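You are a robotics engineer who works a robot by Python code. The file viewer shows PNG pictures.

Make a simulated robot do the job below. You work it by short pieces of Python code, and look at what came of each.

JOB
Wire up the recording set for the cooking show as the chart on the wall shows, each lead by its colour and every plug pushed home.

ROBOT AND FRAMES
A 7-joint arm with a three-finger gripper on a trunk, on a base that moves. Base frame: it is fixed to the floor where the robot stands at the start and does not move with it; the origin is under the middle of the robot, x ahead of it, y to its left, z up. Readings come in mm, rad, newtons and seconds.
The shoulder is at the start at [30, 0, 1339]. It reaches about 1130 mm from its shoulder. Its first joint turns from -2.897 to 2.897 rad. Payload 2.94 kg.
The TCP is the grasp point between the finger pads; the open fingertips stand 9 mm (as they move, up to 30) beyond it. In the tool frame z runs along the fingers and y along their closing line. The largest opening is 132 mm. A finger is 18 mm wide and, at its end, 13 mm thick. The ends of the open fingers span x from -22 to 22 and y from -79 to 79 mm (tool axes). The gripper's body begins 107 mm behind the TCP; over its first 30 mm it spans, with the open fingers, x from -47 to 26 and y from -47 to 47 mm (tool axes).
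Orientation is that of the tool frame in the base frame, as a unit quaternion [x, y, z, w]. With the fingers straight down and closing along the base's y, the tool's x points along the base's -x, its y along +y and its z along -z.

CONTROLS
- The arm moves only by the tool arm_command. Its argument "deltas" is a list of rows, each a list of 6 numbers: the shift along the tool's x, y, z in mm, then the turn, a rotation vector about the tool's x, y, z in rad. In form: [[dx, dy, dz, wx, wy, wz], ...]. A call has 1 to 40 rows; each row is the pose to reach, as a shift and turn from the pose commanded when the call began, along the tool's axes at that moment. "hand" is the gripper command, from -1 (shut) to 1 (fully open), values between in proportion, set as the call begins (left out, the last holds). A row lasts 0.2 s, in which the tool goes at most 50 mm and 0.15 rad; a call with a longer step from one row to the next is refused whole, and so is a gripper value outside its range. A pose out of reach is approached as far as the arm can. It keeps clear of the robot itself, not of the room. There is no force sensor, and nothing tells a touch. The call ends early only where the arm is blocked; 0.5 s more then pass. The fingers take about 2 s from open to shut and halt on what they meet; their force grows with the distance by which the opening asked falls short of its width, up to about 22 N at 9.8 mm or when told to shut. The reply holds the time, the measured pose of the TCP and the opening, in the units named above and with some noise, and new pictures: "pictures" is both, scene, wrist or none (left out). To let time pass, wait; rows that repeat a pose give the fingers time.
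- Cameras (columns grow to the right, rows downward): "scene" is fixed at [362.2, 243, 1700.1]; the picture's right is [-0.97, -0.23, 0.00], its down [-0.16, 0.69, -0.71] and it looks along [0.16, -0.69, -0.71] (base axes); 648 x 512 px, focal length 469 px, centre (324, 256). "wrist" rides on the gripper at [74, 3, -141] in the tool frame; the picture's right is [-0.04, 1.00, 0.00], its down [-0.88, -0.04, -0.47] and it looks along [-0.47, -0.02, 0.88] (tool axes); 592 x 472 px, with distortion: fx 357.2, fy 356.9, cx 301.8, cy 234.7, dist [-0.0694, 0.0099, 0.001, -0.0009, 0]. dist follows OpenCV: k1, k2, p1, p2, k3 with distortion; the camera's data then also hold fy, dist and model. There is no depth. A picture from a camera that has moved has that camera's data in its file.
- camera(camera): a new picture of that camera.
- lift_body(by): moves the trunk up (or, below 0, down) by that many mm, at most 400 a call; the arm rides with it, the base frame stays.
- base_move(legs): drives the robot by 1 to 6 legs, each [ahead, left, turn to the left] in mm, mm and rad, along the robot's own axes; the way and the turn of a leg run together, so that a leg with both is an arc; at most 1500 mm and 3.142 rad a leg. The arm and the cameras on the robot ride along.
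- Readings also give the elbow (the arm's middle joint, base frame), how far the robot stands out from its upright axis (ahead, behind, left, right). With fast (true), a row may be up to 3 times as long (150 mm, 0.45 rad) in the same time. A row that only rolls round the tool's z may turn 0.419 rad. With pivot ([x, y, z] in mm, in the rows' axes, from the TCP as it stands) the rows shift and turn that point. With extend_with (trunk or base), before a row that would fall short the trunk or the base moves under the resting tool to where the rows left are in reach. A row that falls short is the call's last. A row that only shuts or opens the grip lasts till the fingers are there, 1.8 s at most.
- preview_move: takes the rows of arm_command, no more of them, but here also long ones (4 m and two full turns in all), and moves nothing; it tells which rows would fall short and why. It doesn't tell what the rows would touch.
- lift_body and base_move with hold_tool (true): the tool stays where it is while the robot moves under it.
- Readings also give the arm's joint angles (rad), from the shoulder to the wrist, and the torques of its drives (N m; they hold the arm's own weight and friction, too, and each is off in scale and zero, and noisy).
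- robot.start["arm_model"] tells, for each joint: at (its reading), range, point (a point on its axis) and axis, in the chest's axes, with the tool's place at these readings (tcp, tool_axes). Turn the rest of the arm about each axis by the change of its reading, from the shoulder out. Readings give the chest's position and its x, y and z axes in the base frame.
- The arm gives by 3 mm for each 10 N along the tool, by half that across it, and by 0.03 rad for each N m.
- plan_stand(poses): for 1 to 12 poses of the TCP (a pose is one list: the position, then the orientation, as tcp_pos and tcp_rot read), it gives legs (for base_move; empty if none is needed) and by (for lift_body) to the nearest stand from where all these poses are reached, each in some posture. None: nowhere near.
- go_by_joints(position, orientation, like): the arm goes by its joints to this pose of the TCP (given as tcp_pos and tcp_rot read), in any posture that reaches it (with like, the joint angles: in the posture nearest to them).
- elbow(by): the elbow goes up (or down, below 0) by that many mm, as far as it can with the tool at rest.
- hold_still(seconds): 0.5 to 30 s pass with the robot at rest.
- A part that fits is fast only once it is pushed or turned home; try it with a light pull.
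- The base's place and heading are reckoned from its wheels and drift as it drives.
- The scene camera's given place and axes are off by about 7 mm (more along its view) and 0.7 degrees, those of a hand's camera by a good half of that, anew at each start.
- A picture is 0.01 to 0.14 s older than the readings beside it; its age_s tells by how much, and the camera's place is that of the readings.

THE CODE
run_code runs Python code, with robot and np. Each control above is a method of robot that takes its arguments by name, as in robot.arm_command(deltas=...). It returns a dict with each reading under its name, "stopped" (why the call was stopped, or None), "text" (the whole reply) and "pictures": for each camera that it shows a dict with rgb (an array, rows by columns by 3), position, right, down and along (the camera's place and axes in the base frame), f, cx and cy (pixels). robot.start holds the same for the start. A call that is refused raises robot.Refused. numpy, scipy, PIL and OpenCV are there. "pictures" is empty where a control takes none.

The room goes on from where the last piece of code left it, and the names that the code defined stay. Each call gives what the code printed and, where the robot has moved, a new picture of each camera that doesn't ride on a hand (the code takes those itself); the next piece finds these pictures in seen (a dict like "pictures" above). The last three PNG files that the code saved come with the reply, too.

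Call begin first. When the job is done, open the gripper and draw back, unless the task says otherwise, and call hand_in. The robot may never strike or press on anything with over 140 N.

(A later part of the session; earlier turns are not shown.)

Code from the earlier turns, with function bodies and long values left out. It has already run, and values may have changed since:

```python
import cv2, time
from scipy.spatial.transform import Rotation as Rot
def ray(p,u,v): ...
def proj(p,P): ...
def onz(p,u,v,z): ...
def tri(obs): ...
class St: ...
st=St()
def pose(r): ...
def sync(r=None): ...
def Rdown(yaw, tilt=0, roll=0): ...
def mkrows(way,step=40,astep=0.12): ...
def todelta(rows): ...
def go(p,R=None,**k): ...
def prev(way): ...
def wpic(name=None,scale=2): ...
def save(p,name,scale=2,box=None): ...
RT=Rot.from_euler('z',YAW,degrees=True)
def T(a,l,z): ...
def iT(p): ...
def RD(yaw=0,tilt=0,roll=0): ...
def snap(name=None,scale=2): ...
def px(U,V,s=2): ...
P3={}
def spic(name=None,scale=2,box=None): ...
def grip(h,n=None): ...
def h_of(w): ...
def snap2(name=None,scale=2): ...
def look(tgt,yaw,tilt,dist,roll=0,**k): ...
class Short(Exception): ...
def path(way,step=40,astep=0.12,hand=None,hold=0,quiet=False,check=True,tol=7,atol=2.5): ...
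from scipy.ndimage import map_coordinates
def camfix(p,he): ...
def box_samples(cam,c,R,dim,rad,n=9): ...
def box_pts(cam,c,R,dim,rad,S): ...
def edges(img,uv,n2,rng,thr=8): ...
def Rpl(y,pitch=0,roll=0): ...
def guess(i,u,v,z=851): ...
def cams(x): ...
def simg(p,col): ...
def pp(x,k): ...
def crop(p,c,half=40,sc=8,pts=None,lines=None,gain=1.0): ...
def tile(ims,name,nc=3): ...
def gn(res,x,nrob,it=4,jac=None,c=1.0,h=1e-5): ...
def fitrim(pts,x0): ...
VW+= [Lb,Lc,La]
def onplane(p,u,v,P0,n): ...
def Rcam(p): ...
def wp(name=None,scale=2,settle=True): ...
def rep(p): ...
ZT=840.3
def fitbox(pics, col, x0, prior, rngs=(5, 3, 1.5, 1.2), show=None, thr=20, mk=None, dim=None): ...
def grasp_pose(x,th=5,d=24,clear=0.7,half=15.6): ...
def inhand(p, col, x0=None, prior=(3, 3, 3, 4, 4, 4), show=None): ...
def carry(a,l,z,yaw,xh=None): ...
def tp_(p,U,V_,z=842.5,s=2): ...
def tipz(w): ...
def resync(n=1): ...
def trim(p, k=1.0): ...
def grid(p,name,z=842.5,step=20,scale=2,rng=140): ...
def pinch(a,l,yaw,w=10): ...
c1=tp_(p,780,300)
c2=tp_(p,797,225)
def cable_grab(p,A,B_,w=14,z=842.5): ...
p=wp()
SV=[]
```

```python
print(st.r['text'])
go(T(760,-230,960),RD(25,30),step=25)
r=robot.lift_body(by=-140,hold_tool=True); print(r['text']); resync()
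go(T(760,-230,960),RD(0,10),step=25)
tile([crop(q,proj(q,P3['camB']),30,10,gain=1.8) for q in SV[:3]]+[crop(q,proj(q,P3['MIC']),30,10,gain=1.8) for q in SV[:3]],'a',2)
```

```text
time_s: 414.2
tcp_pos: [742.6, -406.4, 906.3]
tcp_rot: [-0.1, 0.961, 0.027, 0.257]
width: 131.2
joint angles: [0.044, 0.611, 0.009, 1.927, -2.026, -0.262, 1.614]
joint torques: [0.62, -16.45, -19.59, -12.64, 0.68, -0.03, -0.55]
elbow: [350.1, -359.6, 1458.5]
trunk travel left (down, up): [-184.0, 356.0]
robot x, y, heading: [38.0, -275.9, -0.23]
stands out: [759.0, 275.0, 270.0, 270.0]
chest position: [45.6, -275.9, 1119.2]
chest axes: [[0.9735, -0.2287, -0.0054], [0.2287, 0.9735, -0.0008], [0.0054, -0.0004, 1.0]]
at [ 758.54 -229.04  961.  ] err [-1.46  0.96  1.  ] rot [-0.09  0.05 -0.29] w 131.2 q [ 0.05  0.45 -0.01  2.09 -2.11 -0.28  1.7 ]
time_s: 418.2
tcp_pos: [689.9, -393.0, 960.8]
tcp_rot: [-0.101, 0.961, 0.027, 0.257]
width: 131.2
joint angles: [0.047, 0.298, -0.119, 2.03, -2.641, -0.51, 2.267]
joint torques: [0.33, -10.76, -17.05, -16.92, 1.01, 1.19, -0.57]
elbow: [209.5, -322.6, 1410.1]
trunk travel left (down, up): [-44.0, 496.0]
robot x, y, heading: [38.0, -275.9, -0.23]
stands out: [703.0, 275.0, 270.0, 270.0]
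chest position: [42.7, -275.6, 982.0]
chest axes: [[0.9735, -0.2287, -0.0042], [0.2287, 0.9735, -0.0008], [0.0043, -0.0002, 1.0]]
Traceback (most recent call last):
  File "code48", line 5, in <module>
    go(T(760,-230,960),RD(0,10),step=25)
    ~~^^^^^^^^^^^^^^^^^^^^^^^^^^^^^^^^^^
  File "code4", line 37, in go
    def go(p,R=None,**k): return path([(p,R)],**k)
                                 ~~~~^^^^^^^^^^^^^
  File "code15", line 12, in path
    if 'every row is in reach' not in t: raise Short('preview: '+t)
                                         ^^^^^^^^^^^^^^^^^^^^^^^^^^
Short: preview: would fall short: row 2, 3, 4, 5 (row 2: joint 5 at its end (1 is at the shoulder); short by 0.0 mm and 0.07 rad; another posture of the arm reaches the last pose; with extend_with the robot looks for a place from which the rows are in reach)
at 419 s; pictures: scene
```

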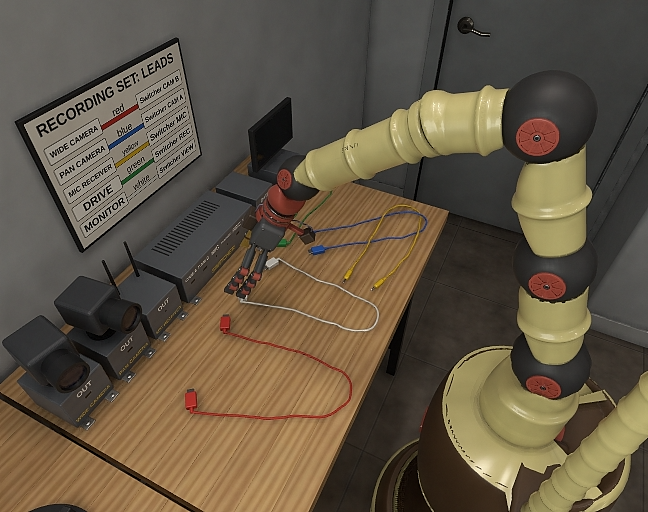

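```python
go(T(660,-230,1100),step=30)
r=robot.go_by_joints(position=list(T(640,-230,1100)),orientation=list(RD(0,0).as_quat()),like=[0,-0.2,0.8,1.3,0,1.2,0]); print(r['text']); resync()
r=robot.elbow(by=-60); print(r['text']); resync()
tile([crop(q,proj(q,P3['camB']),30,10,gain=1.8) for q in SV[:3]]+[crop(q,proj(q,P3['MIC']),30,10,gain=1.8) for q in SV[:3]],'a',2)
```

```text
at [ 658.49 -231.55 1099.5 ] err [-1.51 -1.55 -0.5 ] rot [-0.01 -0.01 -0.06] w 131.2 q [ 0.07  0.01 -0.2   2.1  -2.79 -0.79  2.44]
time_s: 426.9
tcp_pos: [572.9, -367.7, 1099.7]
tcp_rot: [0.113, 0.994, 0.001, 0.0]
width: 131.2
joint angles: [-0.059, 0.225, -0.22, 1.74, 0.003, 1.395, 0.054]
joint torques: [0.49, -9.88, -15.97, -18.21, 0.55, 0.05, -0.53]
elbow: [159.3, -298.8, 1401.8]
trunk travel left (down, up): [-44.0, 496.0]
robot x, y, heading: [38.0, -275.9, -0.23]
stands out: [587.0, 275.0, 270.0, 270.0]
chest position: [43.6, -275.9, 958.5]
chest axes: [[0.9735, -0.2287, -0.0039], [0.2287, 0.9735, -0.001], [0.004, 0.0001, 1.0]]
time_s: 429.7
tcp_pos: [572.7, -367.5, 1099.7]
tcp_rot: [0.113, 0.994, 0.001, 0.0]
width: 131.2
joint angles: [-0.061, 0.223, -0.22, 1.74, 0.003, 1.395, 0.054]
joint torques: [1.01, -10.27, -15.87, -19.03, 0.4, 0.12, -0.51]
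elbow: [159.3, -298.8, 1401.8]
trunk travel left (down, up): [-24.0, 516.0]
robot x, y, heading: [38.0, -275.9, -0.23]
stands out: [587.0, 275.0, 270.0, 270.0]
chest position: [43.5, -275.8, 958.5]
chest axes: [[0.9735, -0.2287, -0.0038], [0.2287, 0.9735, -0.0011], [0.0039, 0.0002, 1.0]]
at 430 s; pictures: scene, a.png
```

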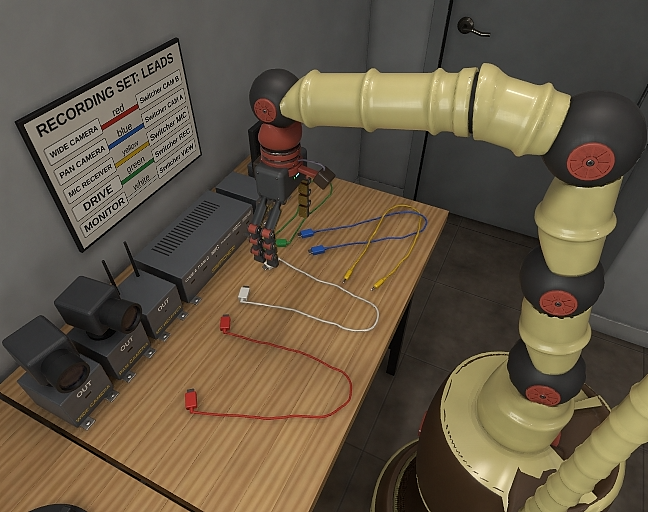

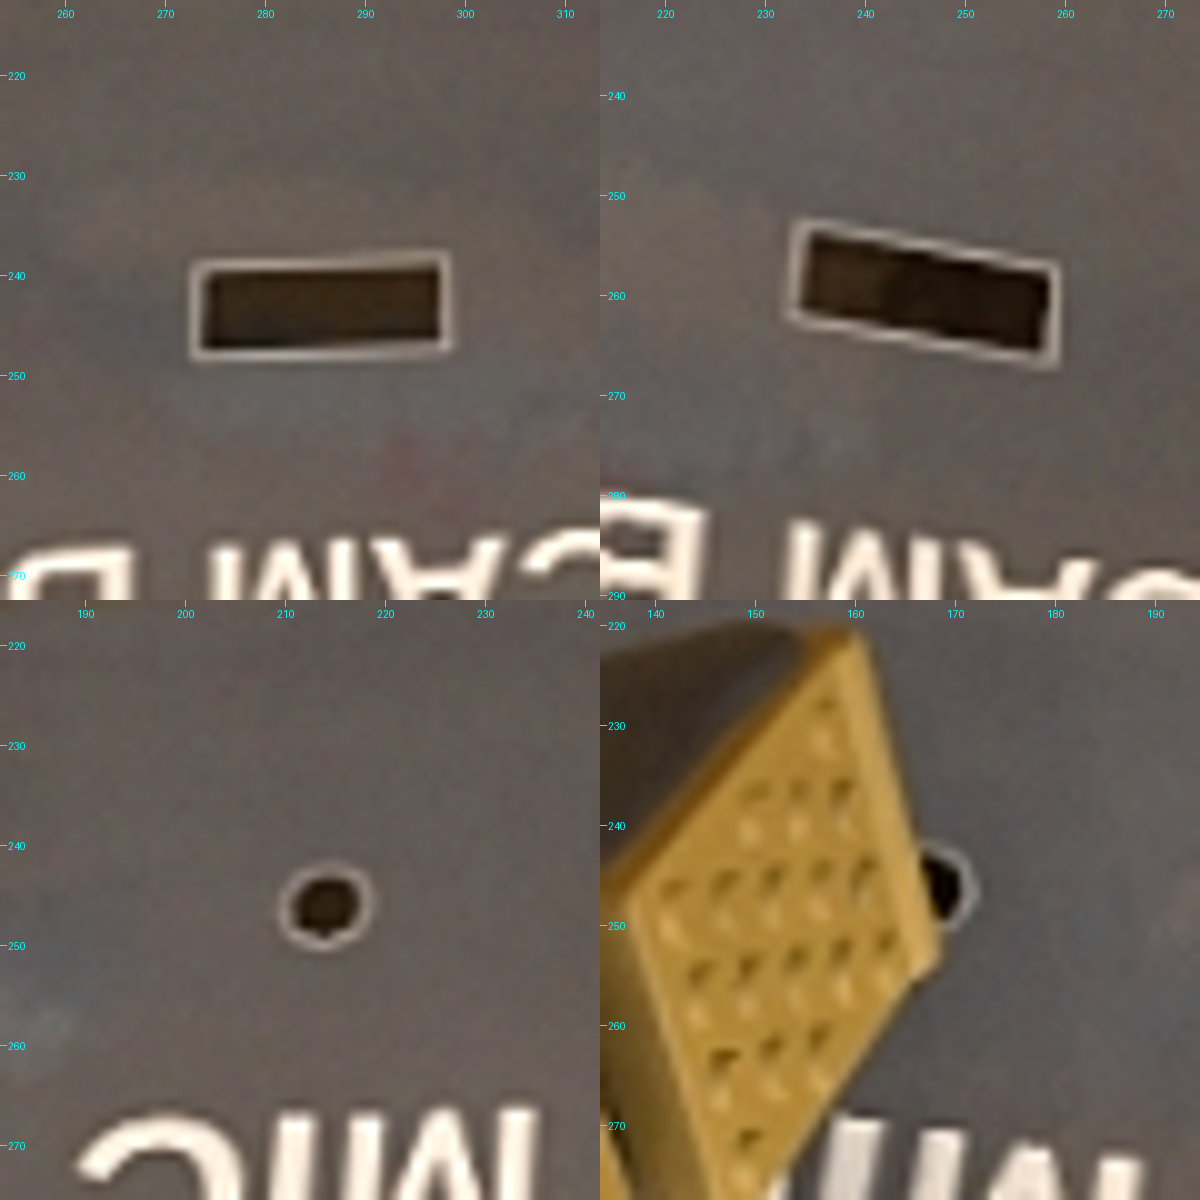

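```python
SOCK={'wide':[878,120.3,889.5],'pan':[876.6,9.7,889.8],'mic':[876.3,-100.7,889.5],'camA':[874.8,-195.4,889.9],'camB':[874.2,-241.5,890],'MIC':[874,-287,890],'phones':[873.6,-332.6,889.9],'REC':[873.1,-378.5,890],'VIEW':[873,-424.5,889.7],'drive':[873,-515.2,889.2],'mon':[872,-661,888.8]}
SOCK={k:np.array(v,float) for k,v in SOCK.items()}
KIND={k:('r',14.6,5.4) for k in SOCK}
for k in('mic','MIC','phones'):KIND[k]=('c',4.2,4.2)
for k in('REC','drive'):KIND[k]=('r',12.6,5.4)
from scipy.ndimage import gaussian_filter
def rectify(p,c,hw=14,hh=10,res=0.1,rgb=False):
    ls=np.arange(-hw,hw+1e-6,res);zs=np.arange(-hh,hh+1e-6,res);Lg,Zg=np.meshgrid(ls,zs)
    P=RT.apply(np.c_[np.full(Lg.size,c[0]),c[1]+Lg.ravel(),c[2]+Zg.ravel()]);uv=proj(p,P)
    g=p['rgb'].astype(float)
    f=lambda ch: map_coordinates(ch,[uv[:,1],uv[:,0]],order=3,mode='constant').reshape(Lg.shape)
    return np.dstack([f(g[...,i]) for i in range(3)]) if rgb else f(g.mean(2))
def sock_px(p,k,c=None,srch=3.0):
    c=SOCK[k] if c is None else c; kind,w,h=KIND[k]; P=T(*c); d=P-p['position']
    if d@p['along']<0.7*np.linalg.norm(d): return None
    uv=proj(p,P)
    if not(15<uv[0]<577 and 10<uv[1]<432): return None
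    tw,th=w/2+2,h/2+2.5; X,Y=np.meshgrid(np.arange(-tw,tw+1e-6,.1),np.arange(-th,th+1e-6,.1))
    sd=np.maximum(abs(X)-w/2,abs(Y)-h/2) if kind=='r' else np.hypot(X,Y)-w/2
    t=np.where(sd<0,0.3,np.where(sd<0.7,1.6,1.0))
    sx=np.linalg.norm(proj(p,T(*(c+[0,1,0])))-uv);sz=np.linalg.norm(proj(p,T(*(c+[0,0,1])))-uv)
    t=gaussian_filter(t,(5/sz,5/sx))
    im=rectify(p,c,tw+srch,th+srch)
    m=cv2.matchTemplate(im.astype(np.float32),t.astype(np.float32),cv2.TM_CCOEFF_NORMED);j,i=np.unravel_index(m.argmax(),m.shape)
    off=np.array([0,(i-(m.shape[1]-1)/2)*.1,(j-(m.shape[0]-1)/2)*.1])
    return proj(p,T(*(c+off))),m.max(),off
more=[]
for a,l,z,y,t in [(800,-230,915,0,0),(815,-160,915,0,20),(815,-330,915,0,20),(810,-440,915,0,0),(815,-560,915,0,20),(810,-640,925,0,0),(800,-600,925,-25,20),(790,-300,990,0,10),(770,-60,930,0,25),(770,60,930,0,25),(775,130,930,0,20)]:
    go(T(a,l,z),RD(y,t),step=40,quiet=True); q=wp(); more.append(q)
print(st.r['joint angles'])
go(T(700,0,980),RD(0,0))
ALL=VW+SV+more
ob=[]
for i,p in enumerate(ALL):
    for k in SOCK:
        o=sock_px(p,k)
        if o and o[1]>0.85: ob.append((i,k,o[0]))
keys=list(SOCK);x0=np.r_[np.ravel([SOCK[k] for k in keys]),np.zeros(6*len(ALL))];nb=3*len(keys)
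def res(x):
    C=[camfix(p,x[nb+6*i:nb+6*i+6]) for i,p in enumerate(ALL)]
    return np.concatenate([(proj(C[i],T(*x[3*keys.index(k):3*keys.index(k)+3]))-uv)/0.15 for i,k,uv in ob]+[(x[nb:].reshape(-1,6)/[.5,.5,.5,.001,.001,.001]).ravel()])
x,rr,sd=gn(res,x0,2*len(ob),it=3,c=2.0)
print(np.median(abs(rr[:2*len(ob)]))*.15)
for j,k in enumerate(keys): SOCK[k]=x[3*j:3*j+3]; print(k,SOCK[k],sd[3*j:3*j+3],sum(o[1]==k for o in ob))
print(x[nb:].reshape(-1,6).std(0)*[1,1,1,57,57,57])
```

```text
[-0.621, 0.529, 0.073, 1.382, -0.26, 0.88, 0.75]
at [700.07   0.71 981.6 ] err [0.07 0.71 1.6 ] rot [-0.23  0.03  0.33] w 131.2 q [-0.44  0.39  0.05  1.48 -0.01  1.22  0.43]
0.040494987248422376
wide [877.24 119.95 889.75] [0.36 0.23 0.28] 7
pan [876.39   9.7  889.68] [0.26 0.18 0.21] 9
mic [ 875.56 -100.27  889.71] [0.22 0.17 0.18] 8
camA [ 874.72 -195.26  889.63] [0.21 0.15 0.18] 13
camB [ 874.4  -241.19  889.61] [0.22 0.15 0.19] 12
MIC [ 874.2  -287.1   889.62] [0.25 0.16 0.22] 8
phones [ 873.72 -333.02  889.71] [0.23 0.16 0.2 ] 11
REC [ 873.43 -379.05  889.53] [0.25 0.18 0.21] 7
VIEW [ 873.34 -425.    889.28] [0.66 0.21 0.67] 2
drive [ 872.95 -515.12  889.03] [0.24 0.21 0.22] 10
mon [ 873.32 -660.91  887.98] [1.2  0.42 1.06] 4
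[0.46 0.45 0.37 0.03 0.03 0.03]
at 457 s; pictures: scene
```

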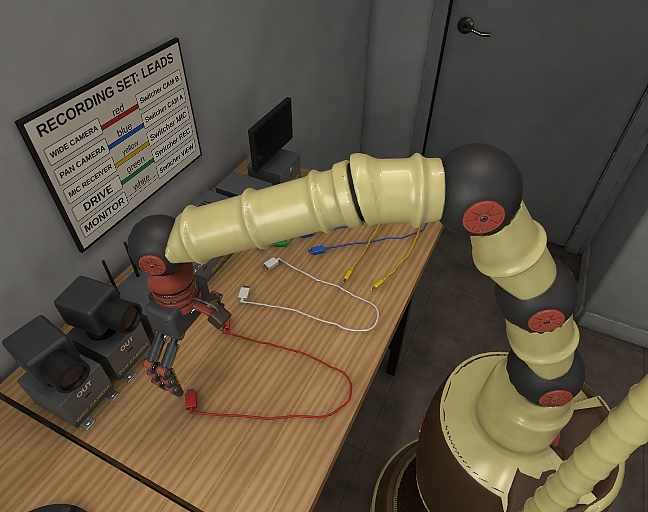

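```python
for k in ('VIEW','drive','mon'):
    SOCK[k][0]=874.7+0.0073*(SOCK[k][1]+195); SOCK[k][2]=889.5
SOCK['mon'][1]=-660.8
FY=-0.42
def hover(col,x,w=32,dz=28,d=24.5,show='b'):
    gp,gR=grasp_pose(x,th=0,d=d,clear=0)
    go(gp+[0,0,70],gR,hand=h_of(w),hold=2,quiet=True)
    go(gp+[0,0,dz],step=20,quiet=True,hold=1); p=wp('a'); rep(p); trim(p,0.6)
    return fitbox([p],col,x,[8,8,.2,10,1,1],rngs=(9,5,3,1.5,1.2),show=show),p
def take(col,x,d=24.5,down=0.5):
    gp,gR=grasp_pose(x,th=0,d=d,clear=0)
    go(gp+[0,0,8],gR,step=10,quiet=True); p=wp()
    x=fitbox([p],col,x,[2,2,.2,3,1,1],rngs=(3,1.5,1.2))
    rel=iT(T(*x[:3])-(p['tp']-p['cmd'][0])); x2=np.r_[rel[:2],x[2:]]
    gp,gR=grasp_pose(x2,th=0,d=d,clear=0); gp[2]=ZT+tipz(21)-down
    go(gp+[0,0,0.6],gR,step=4,quiet=True)
    go(gp,hand=-1,hold=9,quiet=True); p1=wp(); rep(p1)
    go(gp+[0,0,6],step=1.5,quiet=True); go(gp+[0,0,25],step=5,quiet=True); p2=wp('a'); rep(p2)
    return p1,p2
xr,p=hover('red',[765,-156,846,-58,0,0])
```

```text
tool [ 760.2  -147.43  897.79] d [-0.09  1.02 -0.21] rot [-0.16  0.15  0.11] w 31.7 tq [  0.9  -16.13 -20.24 -17.49   0.51   0.05  -0.41]
red fit [ 765.32 -151.8   846.08  -59.53   -0.44   -0.11] n 49 med 0.1 sd [0.08 0.1  0.19 0.28 0.89 0.78]
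at 462 s; pictures: scene, a.png, b.png
```

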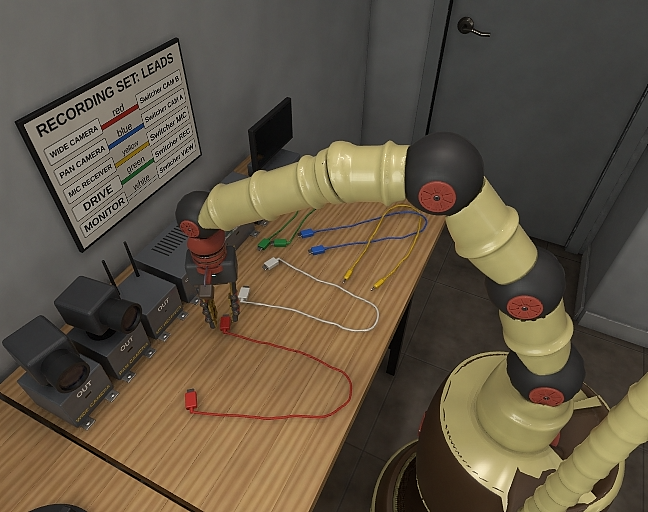

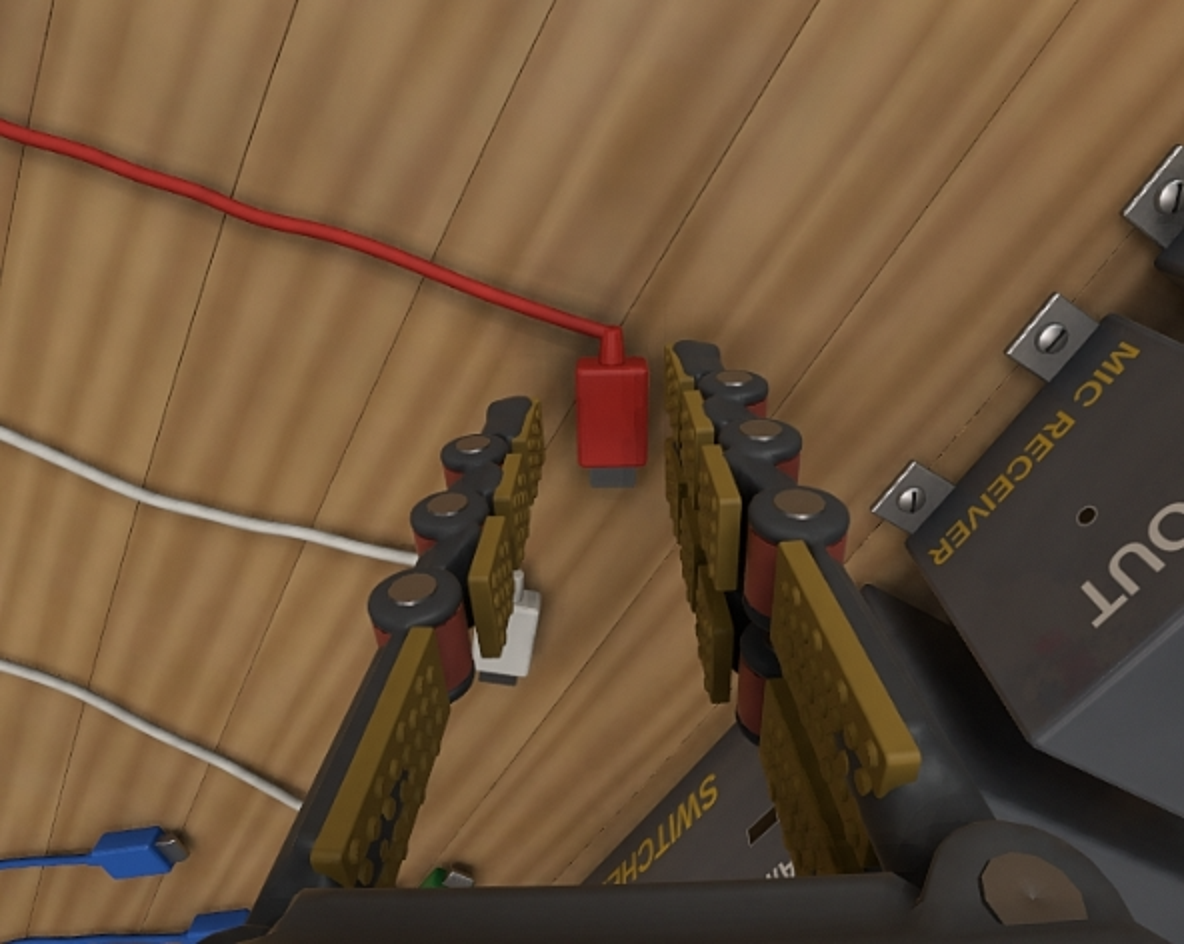

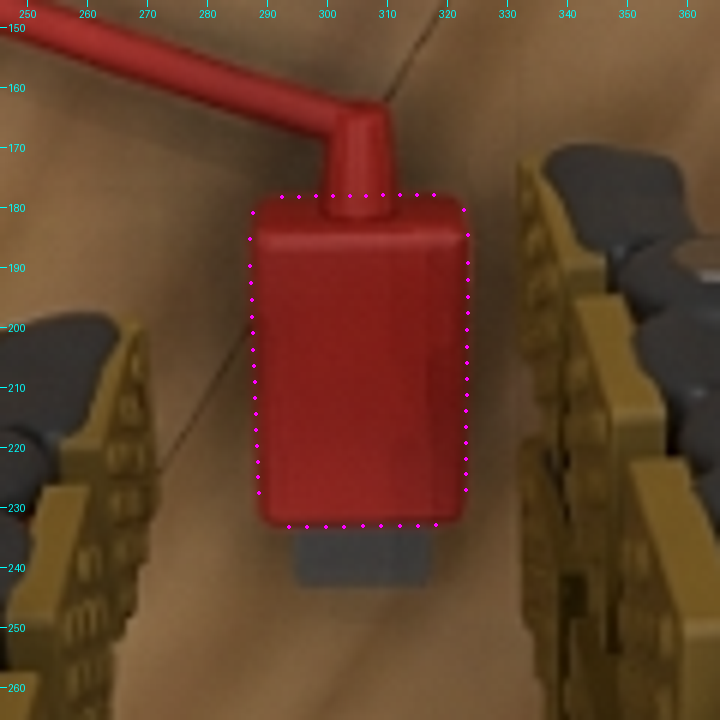

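```python
p1,p2=take('red',xr)
xh1=inhand(p1,'red',[8.9,0,-23.6,0,0,0],(3,3,2,4,2,2))
xh=inhand(p2,'red',[8.9,0,-23.6,0,0,0],(3,3,2,4,2,2),show='b')
```

```text
red fit [ 765.15 -152.08  846.33  -59.48   -1.46   -0.  ] n 50 med 0.18 sd [0.08 0.11 0.19 0.29 0.82 0.74]
tool [ 760.88 -142.95  868.56] d [-0.06  2.41 -0.3 ] rot [-0.11 -0.21  0.12] w 21.3 tq [  0.7  -16.   -19.9  -16.55   0.41   0.06  -0.59]
tool [ 761.04 -144.32  893.16] d [ 0.1   1.04 -0.7 ] rot [-0.15 -0.14  0.08] w 21.3 tq [  0.88 -17.02 -21.69 -16.88   0.45  -0.05  -0.53]
red fit [  8.81  -0.1  -23.48   0.4   -1.3    0.55] n 50 med 0.12 sd [0.25 0.07 0.5  0.28 1.26 0.96]
red fit [  8.73  -0.17 -23.28  -0.01  -0.31   0.03] n 52 med 0.07 sd [0.25 0.07 0.48 0.26 1.17 0.94]
at 471 s; pictures: scene, a.png, b.png
```

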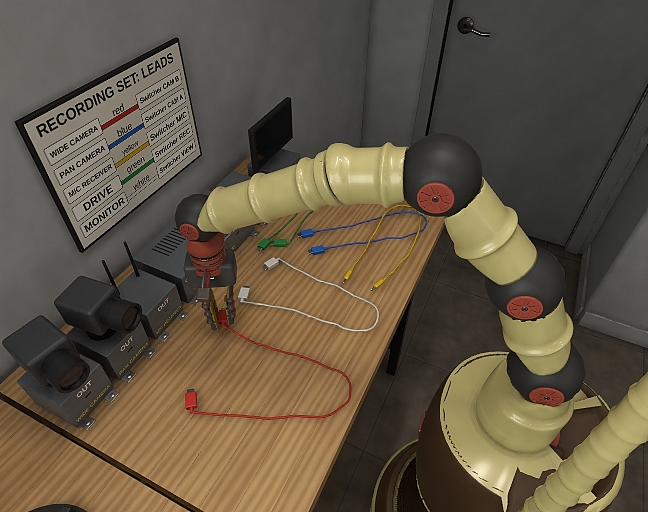

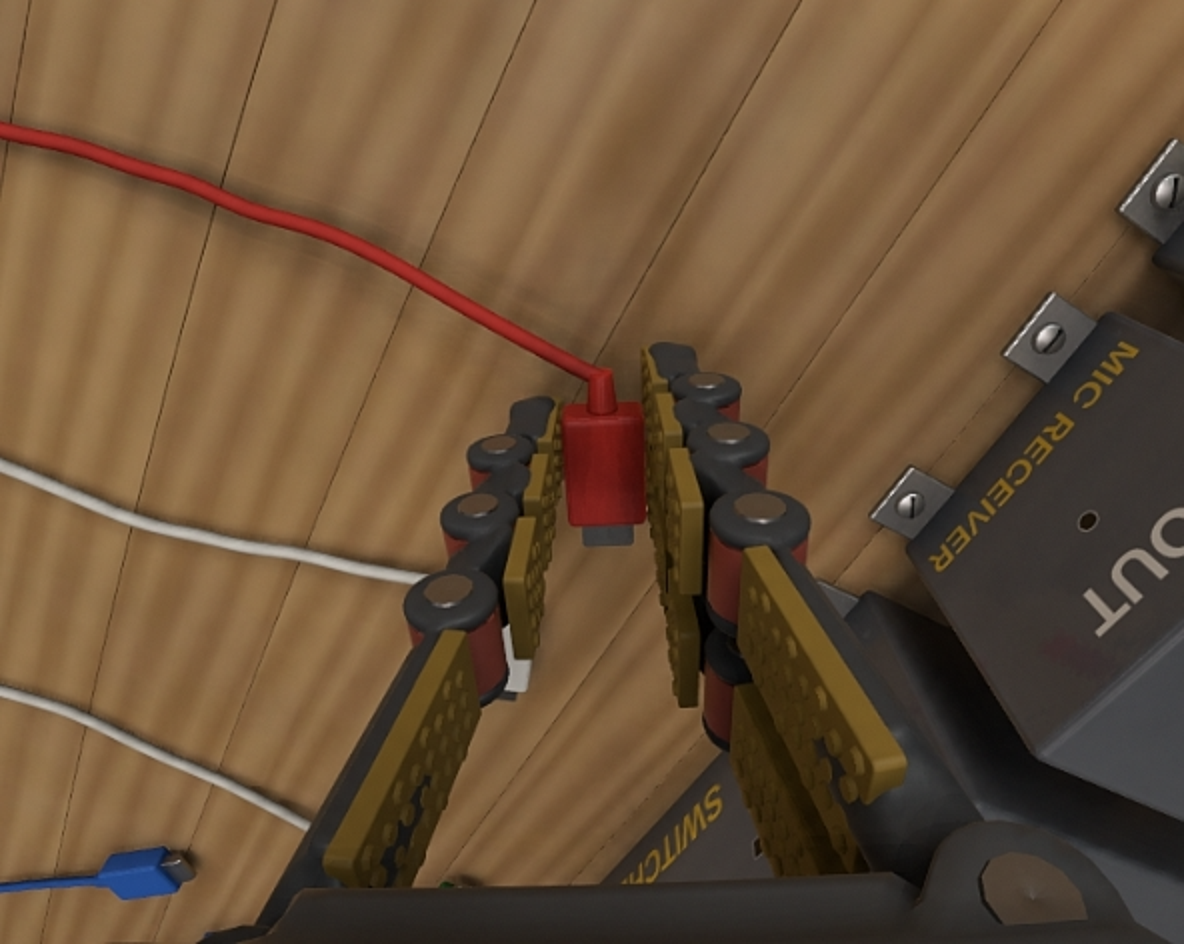

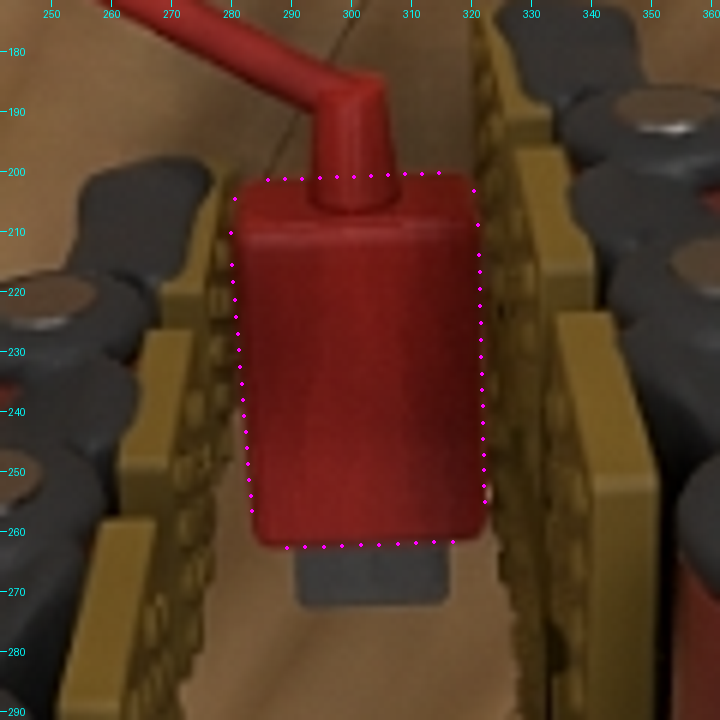

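```python
RH=Rot.from_quat([0,1,0,0]); NOSE=24.8
def Rh_(xh): return Rot.from_euler('ZYX',xh[3:6],degrees=True)
def tip_h(xh,L=None): return np.array(xh[:3])+Rh_(xh).apply([NOSE if L is None else L,0,0])
def at_sock(k,xh,gap,dl=0,dz=0,L=None,dp=0):
    Rp=Rpl(FY,dp); RHw=Rp*Rh_(xh).inv()
    tip=T(*SOCK[k])+Rpl(FY).apply([-gap,dl,dz])
    return tip-RHw.apply(tip_h(xh,L)),RHw*RH.inv()
def refine(p,need=None,skip=()):
    ob=[]
    for k in SOCK:
        if k in skip: continue
        o=sock_px(p,k)
        if o and o[1]>0.85: ob.append((k,o[0],o[1]))
    if not ob: return p,[]
    def res(x):
        c=camfix(p,x); return np.concatenate([(proj(c,T(*SOCK[k]))-uv)/0.12 for k,uv,_ in ob]+[x/[.5,.5,.5,.0007,.0007,.0007]])
    x,rr,sd=gn(res,np.zeros(6),2*len(ob),it=3,c=3)
    q=camfix(p,x); dR=Rcam(q)*Rcam(p).inv(); q['tR']=dR*p['tR']; q['tp']=q['position']+dR.apply(p['tp']-p['position'])
    return q,[(k,round(float(s_),2)) for k,_,s_ in ob]
def tip_err(p,k,xh,L=None):
    tip=p['tp']+(p['tR']*RH).apply(tip_h(xh,L)); e=Rpl(FY).inv().apply(tip-T(*SOCK[k]))
    ang=(Rpl(FY).inv()*p['tR']*RH*Rh_(xh)).as_euler('ZYX',degrees=True)
    return e,ang
def overlay(p,k,xh,half=36,sc=10,gain=1.6,nw=13.9,nh=4.5,L=None):
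    Rw=p['tR']*RH*Rh_(xh); tip=p['tp']+(p['tR']*RH).apply(tip_h(xh,L)); w,h=KIND[k][1:]
    nose=[tip+Rw.apply(q) for q in [(-9,-nw/2,nh/2),(0,-nw/2,nh/2),(0,nw/2,nh/2),(-9,nw/2,nh/2)]]
    so=[T(*SOCK[k])+Rpl(FY).apply([0,a*w/2,b*h/2]) for a,b in[(-1,-1),(1,-1),(1,1),(-1,1),(-1,-1)]]
    return crop(p,proj(p,tip),half,sc,gain=gain,lines=[(proj(p,nose),'cyan'),(proj(p,so),'lime')])
def check(k,col,L=None,show='b',fit=True,skip=()):
    global xh
    p=wp()
    if fit: xh=inhand(p,col,xh,(1,1,.3,1,.4,.3))
    q,seen_=refine(p,skip=skip); e,ang=tip_err(q,k,xh,L); e0,_=tip_err(p,k,xh,L)
    print('tip-sock',e,'raw',e0,'ang',ang,seen_,'w',p['w'],'tq',p['tq'][[1,4,5,6]])
    if show: overlay(q,k,xh,L=L).save(show+'.png')
    return q,e,ang
xh=np.array([8.73,-0.17,-23.3,0,0,0])
pp_,RR=at_sock('camB',xh,45,dz=5)
go(st.p+[0,0,25],step=10,quiet=True);go(pp_,RR,step=15,astep=0.08,quiet=True)
go(*at_sock('camB',xh,9),step=8)
q,e,ang=check('camB','red'); save(q,'a')
```

```text
at [ 832.63 -241.37  912.3 ] err [ 0.76 -0.66 -0.61] rot [ 0.1  -0.13  0.17] w 21.3 q [-0.03  0.58  0.09  1.27  0.    1.19  0.03]
red fit [  8.71  -0.04 -23.26  -0.36   0.04   0.05] n 47 med 0.11 sd [0.14 0.04 0.24 0.24 0.38 0.29]
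tip-sock [-8.35  0.37 -0.02] raw [-8.3  -0.24  0.28] ang [-0.34 -0.26  0.14] [('mic', 0.94), ('phones', 0.94), ('REC', 0.94)] w 21.3 tq [-18.24   0.4    0.28  -0.54]
at 477 s; pictures: scene, b.png, a.png
```

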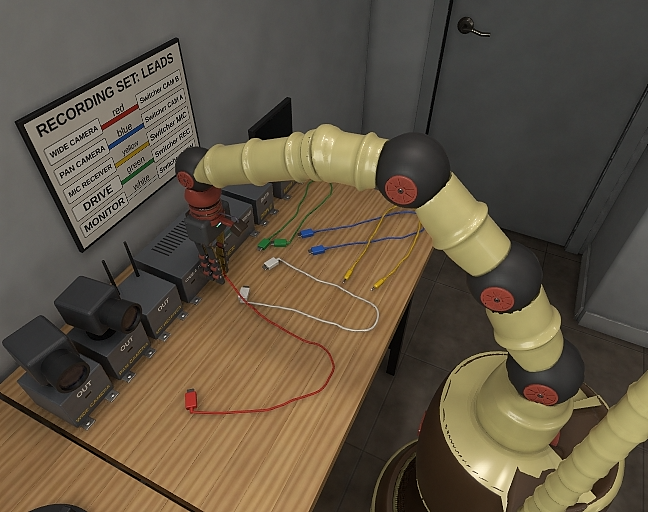

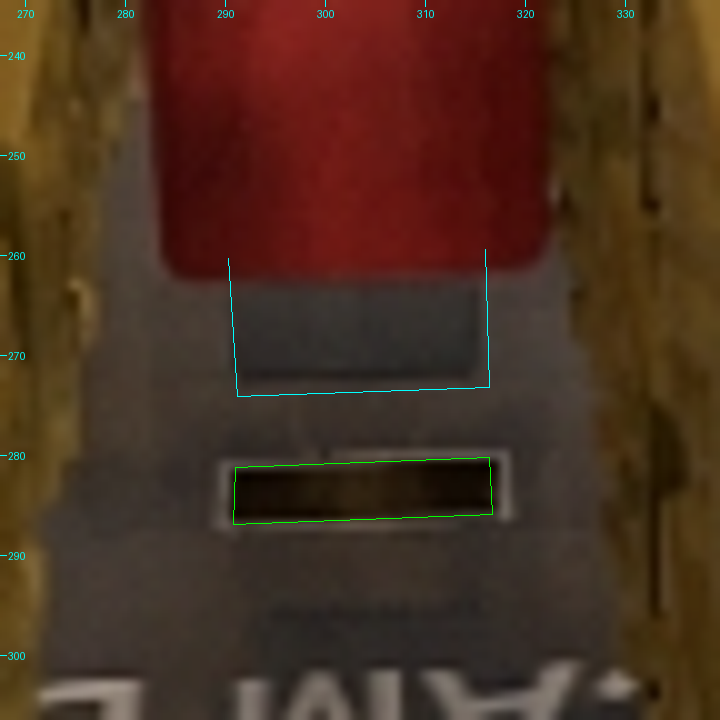

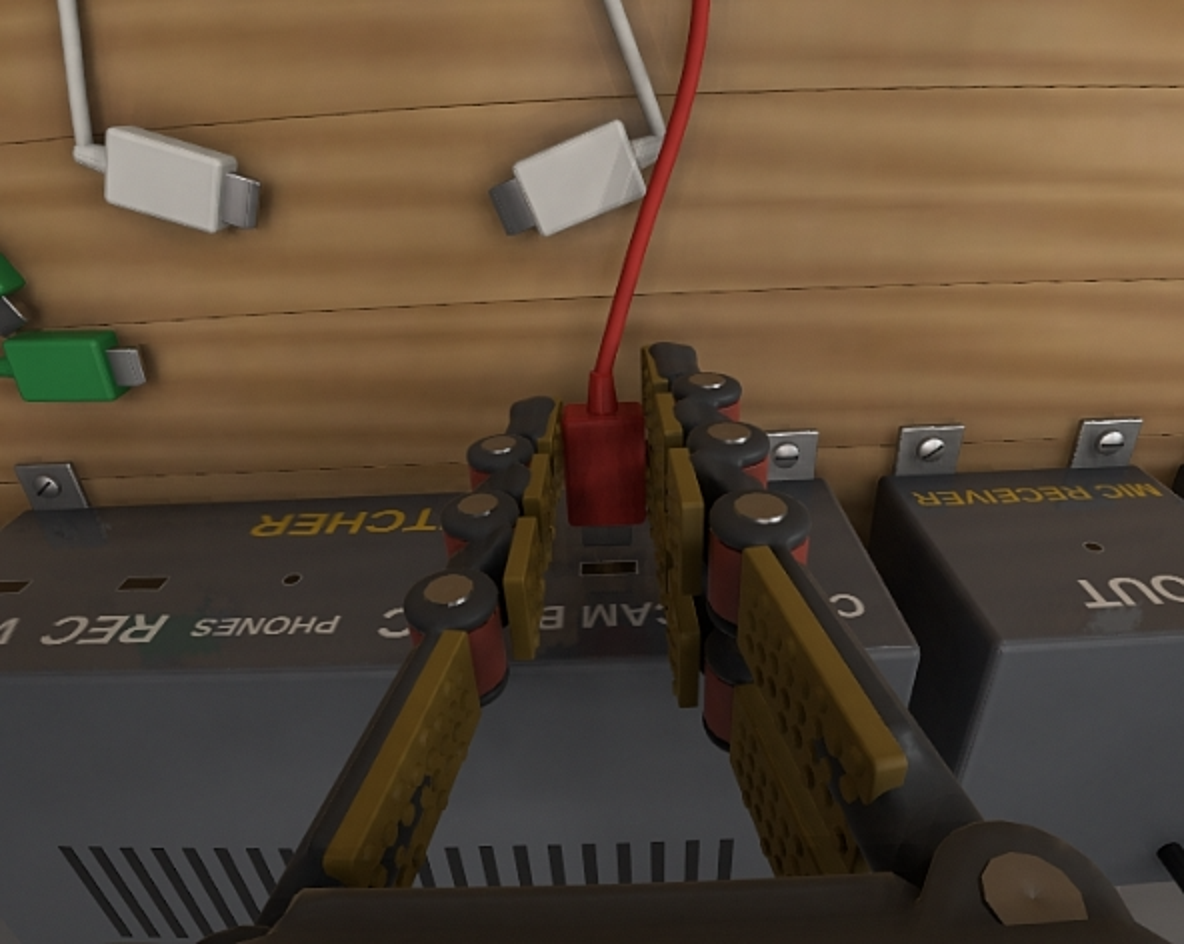

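```python
def refine(p,need=None,skip=()):
    ob=[]
    for k in SOCK:
        if k in skip: continue
        o=sock_px(p,k)
        if o and o[1]>(0.72 if k==need else 0.85): ob.append((k,o[0],o[1]))
    if not ob: return p,[]
    def res(x):
        c=camfix(p,x); return np.concatenate([(proj(c,T(*SOCK[k]))-uv)/0.12 for k,uv,_ in ob]+[x/[.5,.5,.5,.0007,.0007,.0007]])
    x,rr,sd=gn(res,np.zeros(6),2*len(ob),it=3,c=3)
    q=camfix(p,x); dR=Rcam(q)*Rcam(p).inv(); q['tR']=dR*p['tR']; q['tp']=q['position']+dR.apply(p['tp']-p['position'])
    return q,[(k,round(float(s_),2)) for k,_,s_ in ob]
USED=set()
def check(k,col,L=None,show='b',fit=True,vis=True):
    global xh
    p=wp()
    if fit: xh=inhand(p,col,xh,(1,1,.3,1,.4,.3))
    q,seen_=refine(p,need=k,skip=USED|(set() if vis else {k})); e,ang=tip_err(q,k,xh,L); e0,_=tip_err(p,k,xh,L)
    print('  tip-sock',e,'raw',e0,'ang',ang,[s_[0] for s_ in seen_],'w',p['w'],'tq',p['tq'][[1,4,5,6]])
    if show: overlay(q,k,xh,L=L).save(show+'.png')
    return q,e,ang
def nudge(da=0,dl=0,dz=0,step=1.5,**k): return go(st.p+Rpl(FY).apply([da,dl,dz]),step=step,quiet=True,check=False,**k)
nudge(0,-e[1],-e[2]); q,e,ang=check('camB','red')
nudge(-e[0]-5.5,-e[1]*.7,-e[2]*.7); q,e,ang=check('camB','red')
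ims=[overlay(q,'camB',xh,30,10)]
a0=e[0];adv=0
for d in (4,2,1.5,2,2):
    nudge(d); adv+=d; q,e,ang=check('camB','red',vis=False,show=None); ims.append(overlay(q,'camB',xh,30,10)); print('lag',a0+adv-e[0])
    if a0+adv-e[0]>1.2: break
tile(ims,'b')
```

```text
red fit [  8.72  -0.04 -23.25  -0.37   0.08   0.1 ] n 47 med 0.1 sd [0.14 0.04 0.24 0.24 0.38 0.29]
  tip-sock [-9.01  0.31  0.13] raw [-8.88  1.55  0.6 ] ang [-0.28 -0.18  0.26] ['mic', 'camB', 'phones', 'REC'] w 21.3 tq [-18.61   0.4    0.04  -0.48]
red fit [  8.72  -0.03 -23.27  -0.25   0.16   0.15] n 47 med 0.09 sd [0.14 0.04 0.24 0.24 0.38 0.29]
  tip-sock [-5.79  0.19  0.69] raw [-5.9   0.7   2.07] ang [-0.19 -0.16  0.28] ['mic', 'camB', 'phones', 'REC'] w 21.3 tq [-19.21   0.46   0.2   -0.57]
red fit [  8.7   -0.03 -23.26  -0.29   0.19   0.2 ] n 47 med 0.08 sd [0.14 0.04 0.24 0.24 0.38 0.29]
  tip-sock [-1.41 -0.28  0.16] raw [-1.66  0.72 -0.01] ang [-0.24 -0.05  0.32] ['mic', 'phones', 'REC'] w 21.3 tq [-18.38   0.42   0.05  -0.6 ]
lag -0.3771349564789943
red fit [  8.71  -0.06 -23.28  -0.38   0.23   0.2 ] n 47 med 0.11 sd [0.14 0.04 0.24 0.24 0.38 0.29]
  tip-sock [0.46 0.   0.12] raw [ 0.21 -0.43  0.65] ang [-0.33 -0.    0.32] ['mic', 'phones', 'REC'] w 21.3 tq [-19.07   0.47  -0.32  -0.53]
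lag -0.2453228141659215
red fit [  8.72  -0.06 -23.29  -0.28   0.27   0.24] n 47 med 0.12 sd [0.14 0.04 0.24 0.24 0.38 0.29]
  tip-sock [1.52 0.14 0.  ] raw [3.2  0.4  0.41] ang [-0.27  0.18  0.36] ['mic', 'phones', 'REC'] w 21.3 tq [-19.07   0.47  -1.    -0.57]
lag 0.18766301879509184
red fit [  8.72  -0.05 -23.23  -0.23   0.24   0.23] n 47 med 0.08 sd [0.14 0.04 0.24 0.24 0.38 0.29]
  tip-sock [ 2.88  0.06 -0.06] raw [ 2.86  0.17 -0.07] ang [-0.09  0.36  0.39] ['mic', 'phones', 'REC'] w 21.3 tq [-20.05   0.29  -2.5   -0.58]
lag 0.8345779506012234
red fit [  8.67  -0.05 -23.24  -0.19   0.3    0.27] n 47 med 0.1 sd [0.14 0.04 0.24 0.24 0.38 0.29]
  tip-sock [3.66 0.02 0.07] raw [3.87 1.32 0.13] ang [-0.07  0.51  0.45] ['mic', 'phones', 'REC'] w 21.3 tq [-18.77   0.22  -2.75  -0.58]
lag 2.052509695150788
at 486 s; pictures: scene, b.png
```

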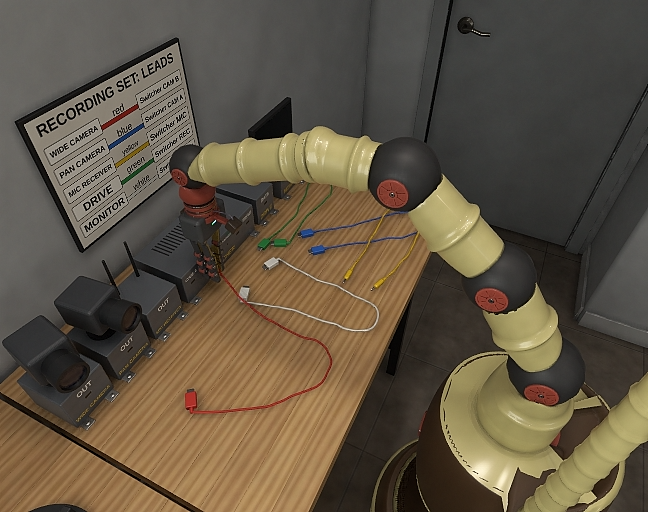

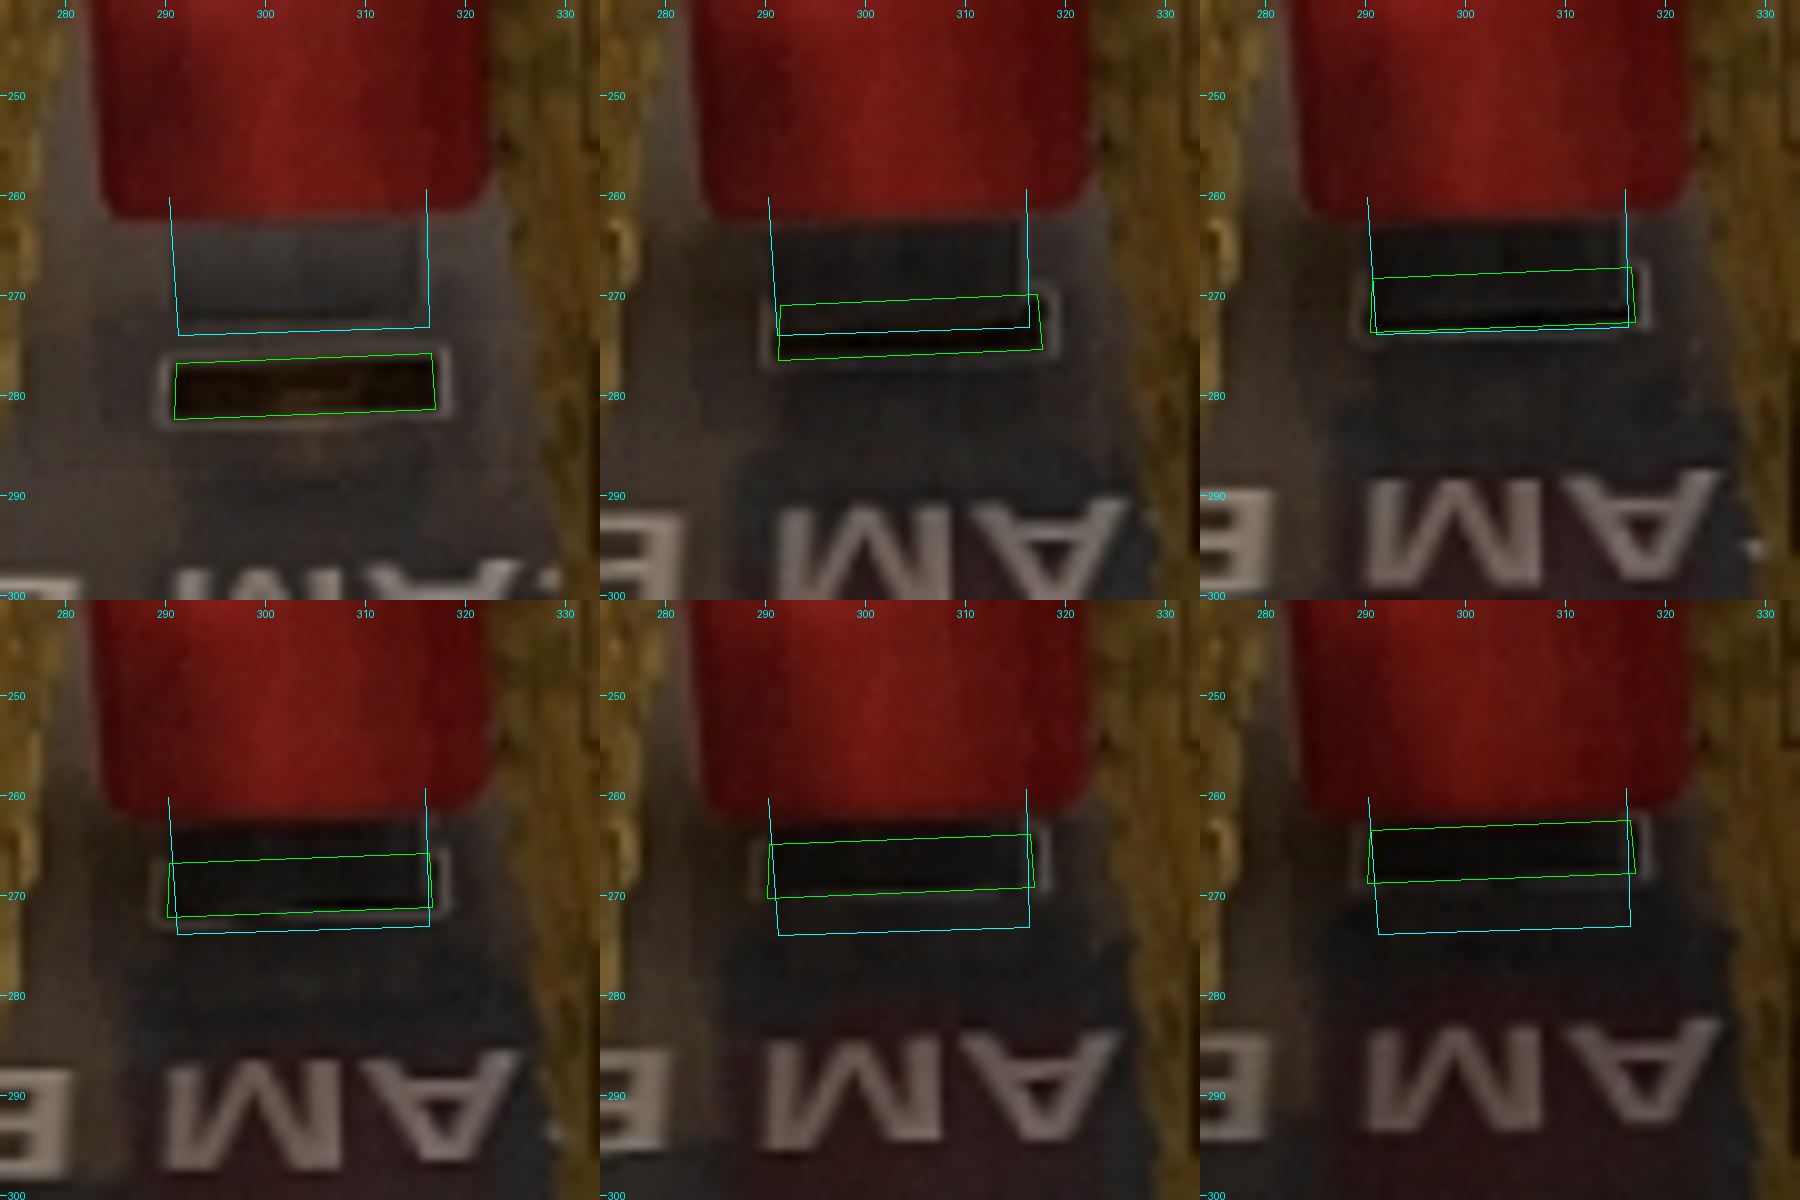

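```python
ims=[]
for d in (1.5,1.5,1.5,1.5,1.5,1.0):
    nudge(d); adv+=d; q,e,ang=check('camB','red',vis=False,show=None); ims.append(overlay(q,'camB',xh,30,10,gain=2.2)); print('lag',a0+adv-e[0])
    if a0+adv-e[0]>4.2 or q['tq'][5]<-6.5: break
tile(ims,'b')
```

```text
red fit [  8.66  -0.03 -23.21  -0.32   0.33   0.3 ] n 49 med 0.12 sd [0.14 0.04 0.24 0.24 0.38 0.29]
  tip-sock [ 4.25 -0.09  0.12] raw [ 3.56 -0.64  0.  ] ang [-0.22  0.65  0.45] ['mic', 'phones', 'REC'] w 21.3 tq [-18.77   0.36  -3.83  -0.48]
lag 2.960097692201212
red fit [  8.73  -0.03 -23.33  -0.36   0.41   0.36] n 48 med 0.1 sd [0.14 0.04 0.24 0.24 0.38 0.29]
  tip-sock [ 5.18  0.03 -0.06] raw [ 5.97 -0.52 -0.64] ang [-0.39  0.92  0.38] ['mic', 'phones', 'REC'] w 21.3 tq [-19.07   0.57  -5.    -0.44]
lag 3.5258888356540785
red fit [  8.76  -0.04 -23.42  -0.17   0.48   0.38] n 47 med 0.09 sd [0.14 0.04 0.24 0.24 0.38 0.29]
  tip-sock [ 8.07  0.07 -0.27] raw [ 8.1   0.46 -0.78] ang [-0.04  0.66  0.54] ['mic', 'phones', 'REC'] w 21.3 tq [-20.12   0.27  -3.39  -0.6 ]
lag 2.141501670711504
red fit [  8.78  -0.02 -23.43  -0.22   0.55   0.46] n 48 med 0.11 sd [0.14 0.04 0.24 0.24 0.38 0.29]
  tip-sock [ 8.89  0.14 -0.23] raw [ 8.78 -0.39  0.1 ] ang [-0.2   0.77  0.53] ['mic', 'phones', 'REC'] w 21.3 tq [-19.52   0.34  -3.69  -0.58]
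lag 2.817216779573158
red fit [  8.79  -0.02 -23.54  -0.3    0.64   0.51] n 48 med 0.13 sd [0.14 0.04 0.24 0.24 0.38 0.29]
  tip-sock [ 9.1   0.07 -0.3 ] raw [ 7.94  1.27 -0.41] ang [-0.17  1.04  0.61] ['mic', 'phones', 'REC'] w 21.3 tq [-19.25   0.32  -4.69  -0.52]
lag 4.110439406326224
red fit [  8.8   -0.02 -23.53  -0.17   0.7    0.56] n 48 med 0.13 sd [0.14 0.04 0.24 0.24 0.38 0.29]
  tip-sock [ 9.26  0.02 -0.38] raw [ 9.49 -0.39  0.35] ang [0.03 1.25 0.74] ['mic', 'phones', 'REC'] w 21.3 tq [-19.13   0.31  -6.33  -0.46]
lag 4.948917719758494
at 492 s; pictures: scene, b.png
```

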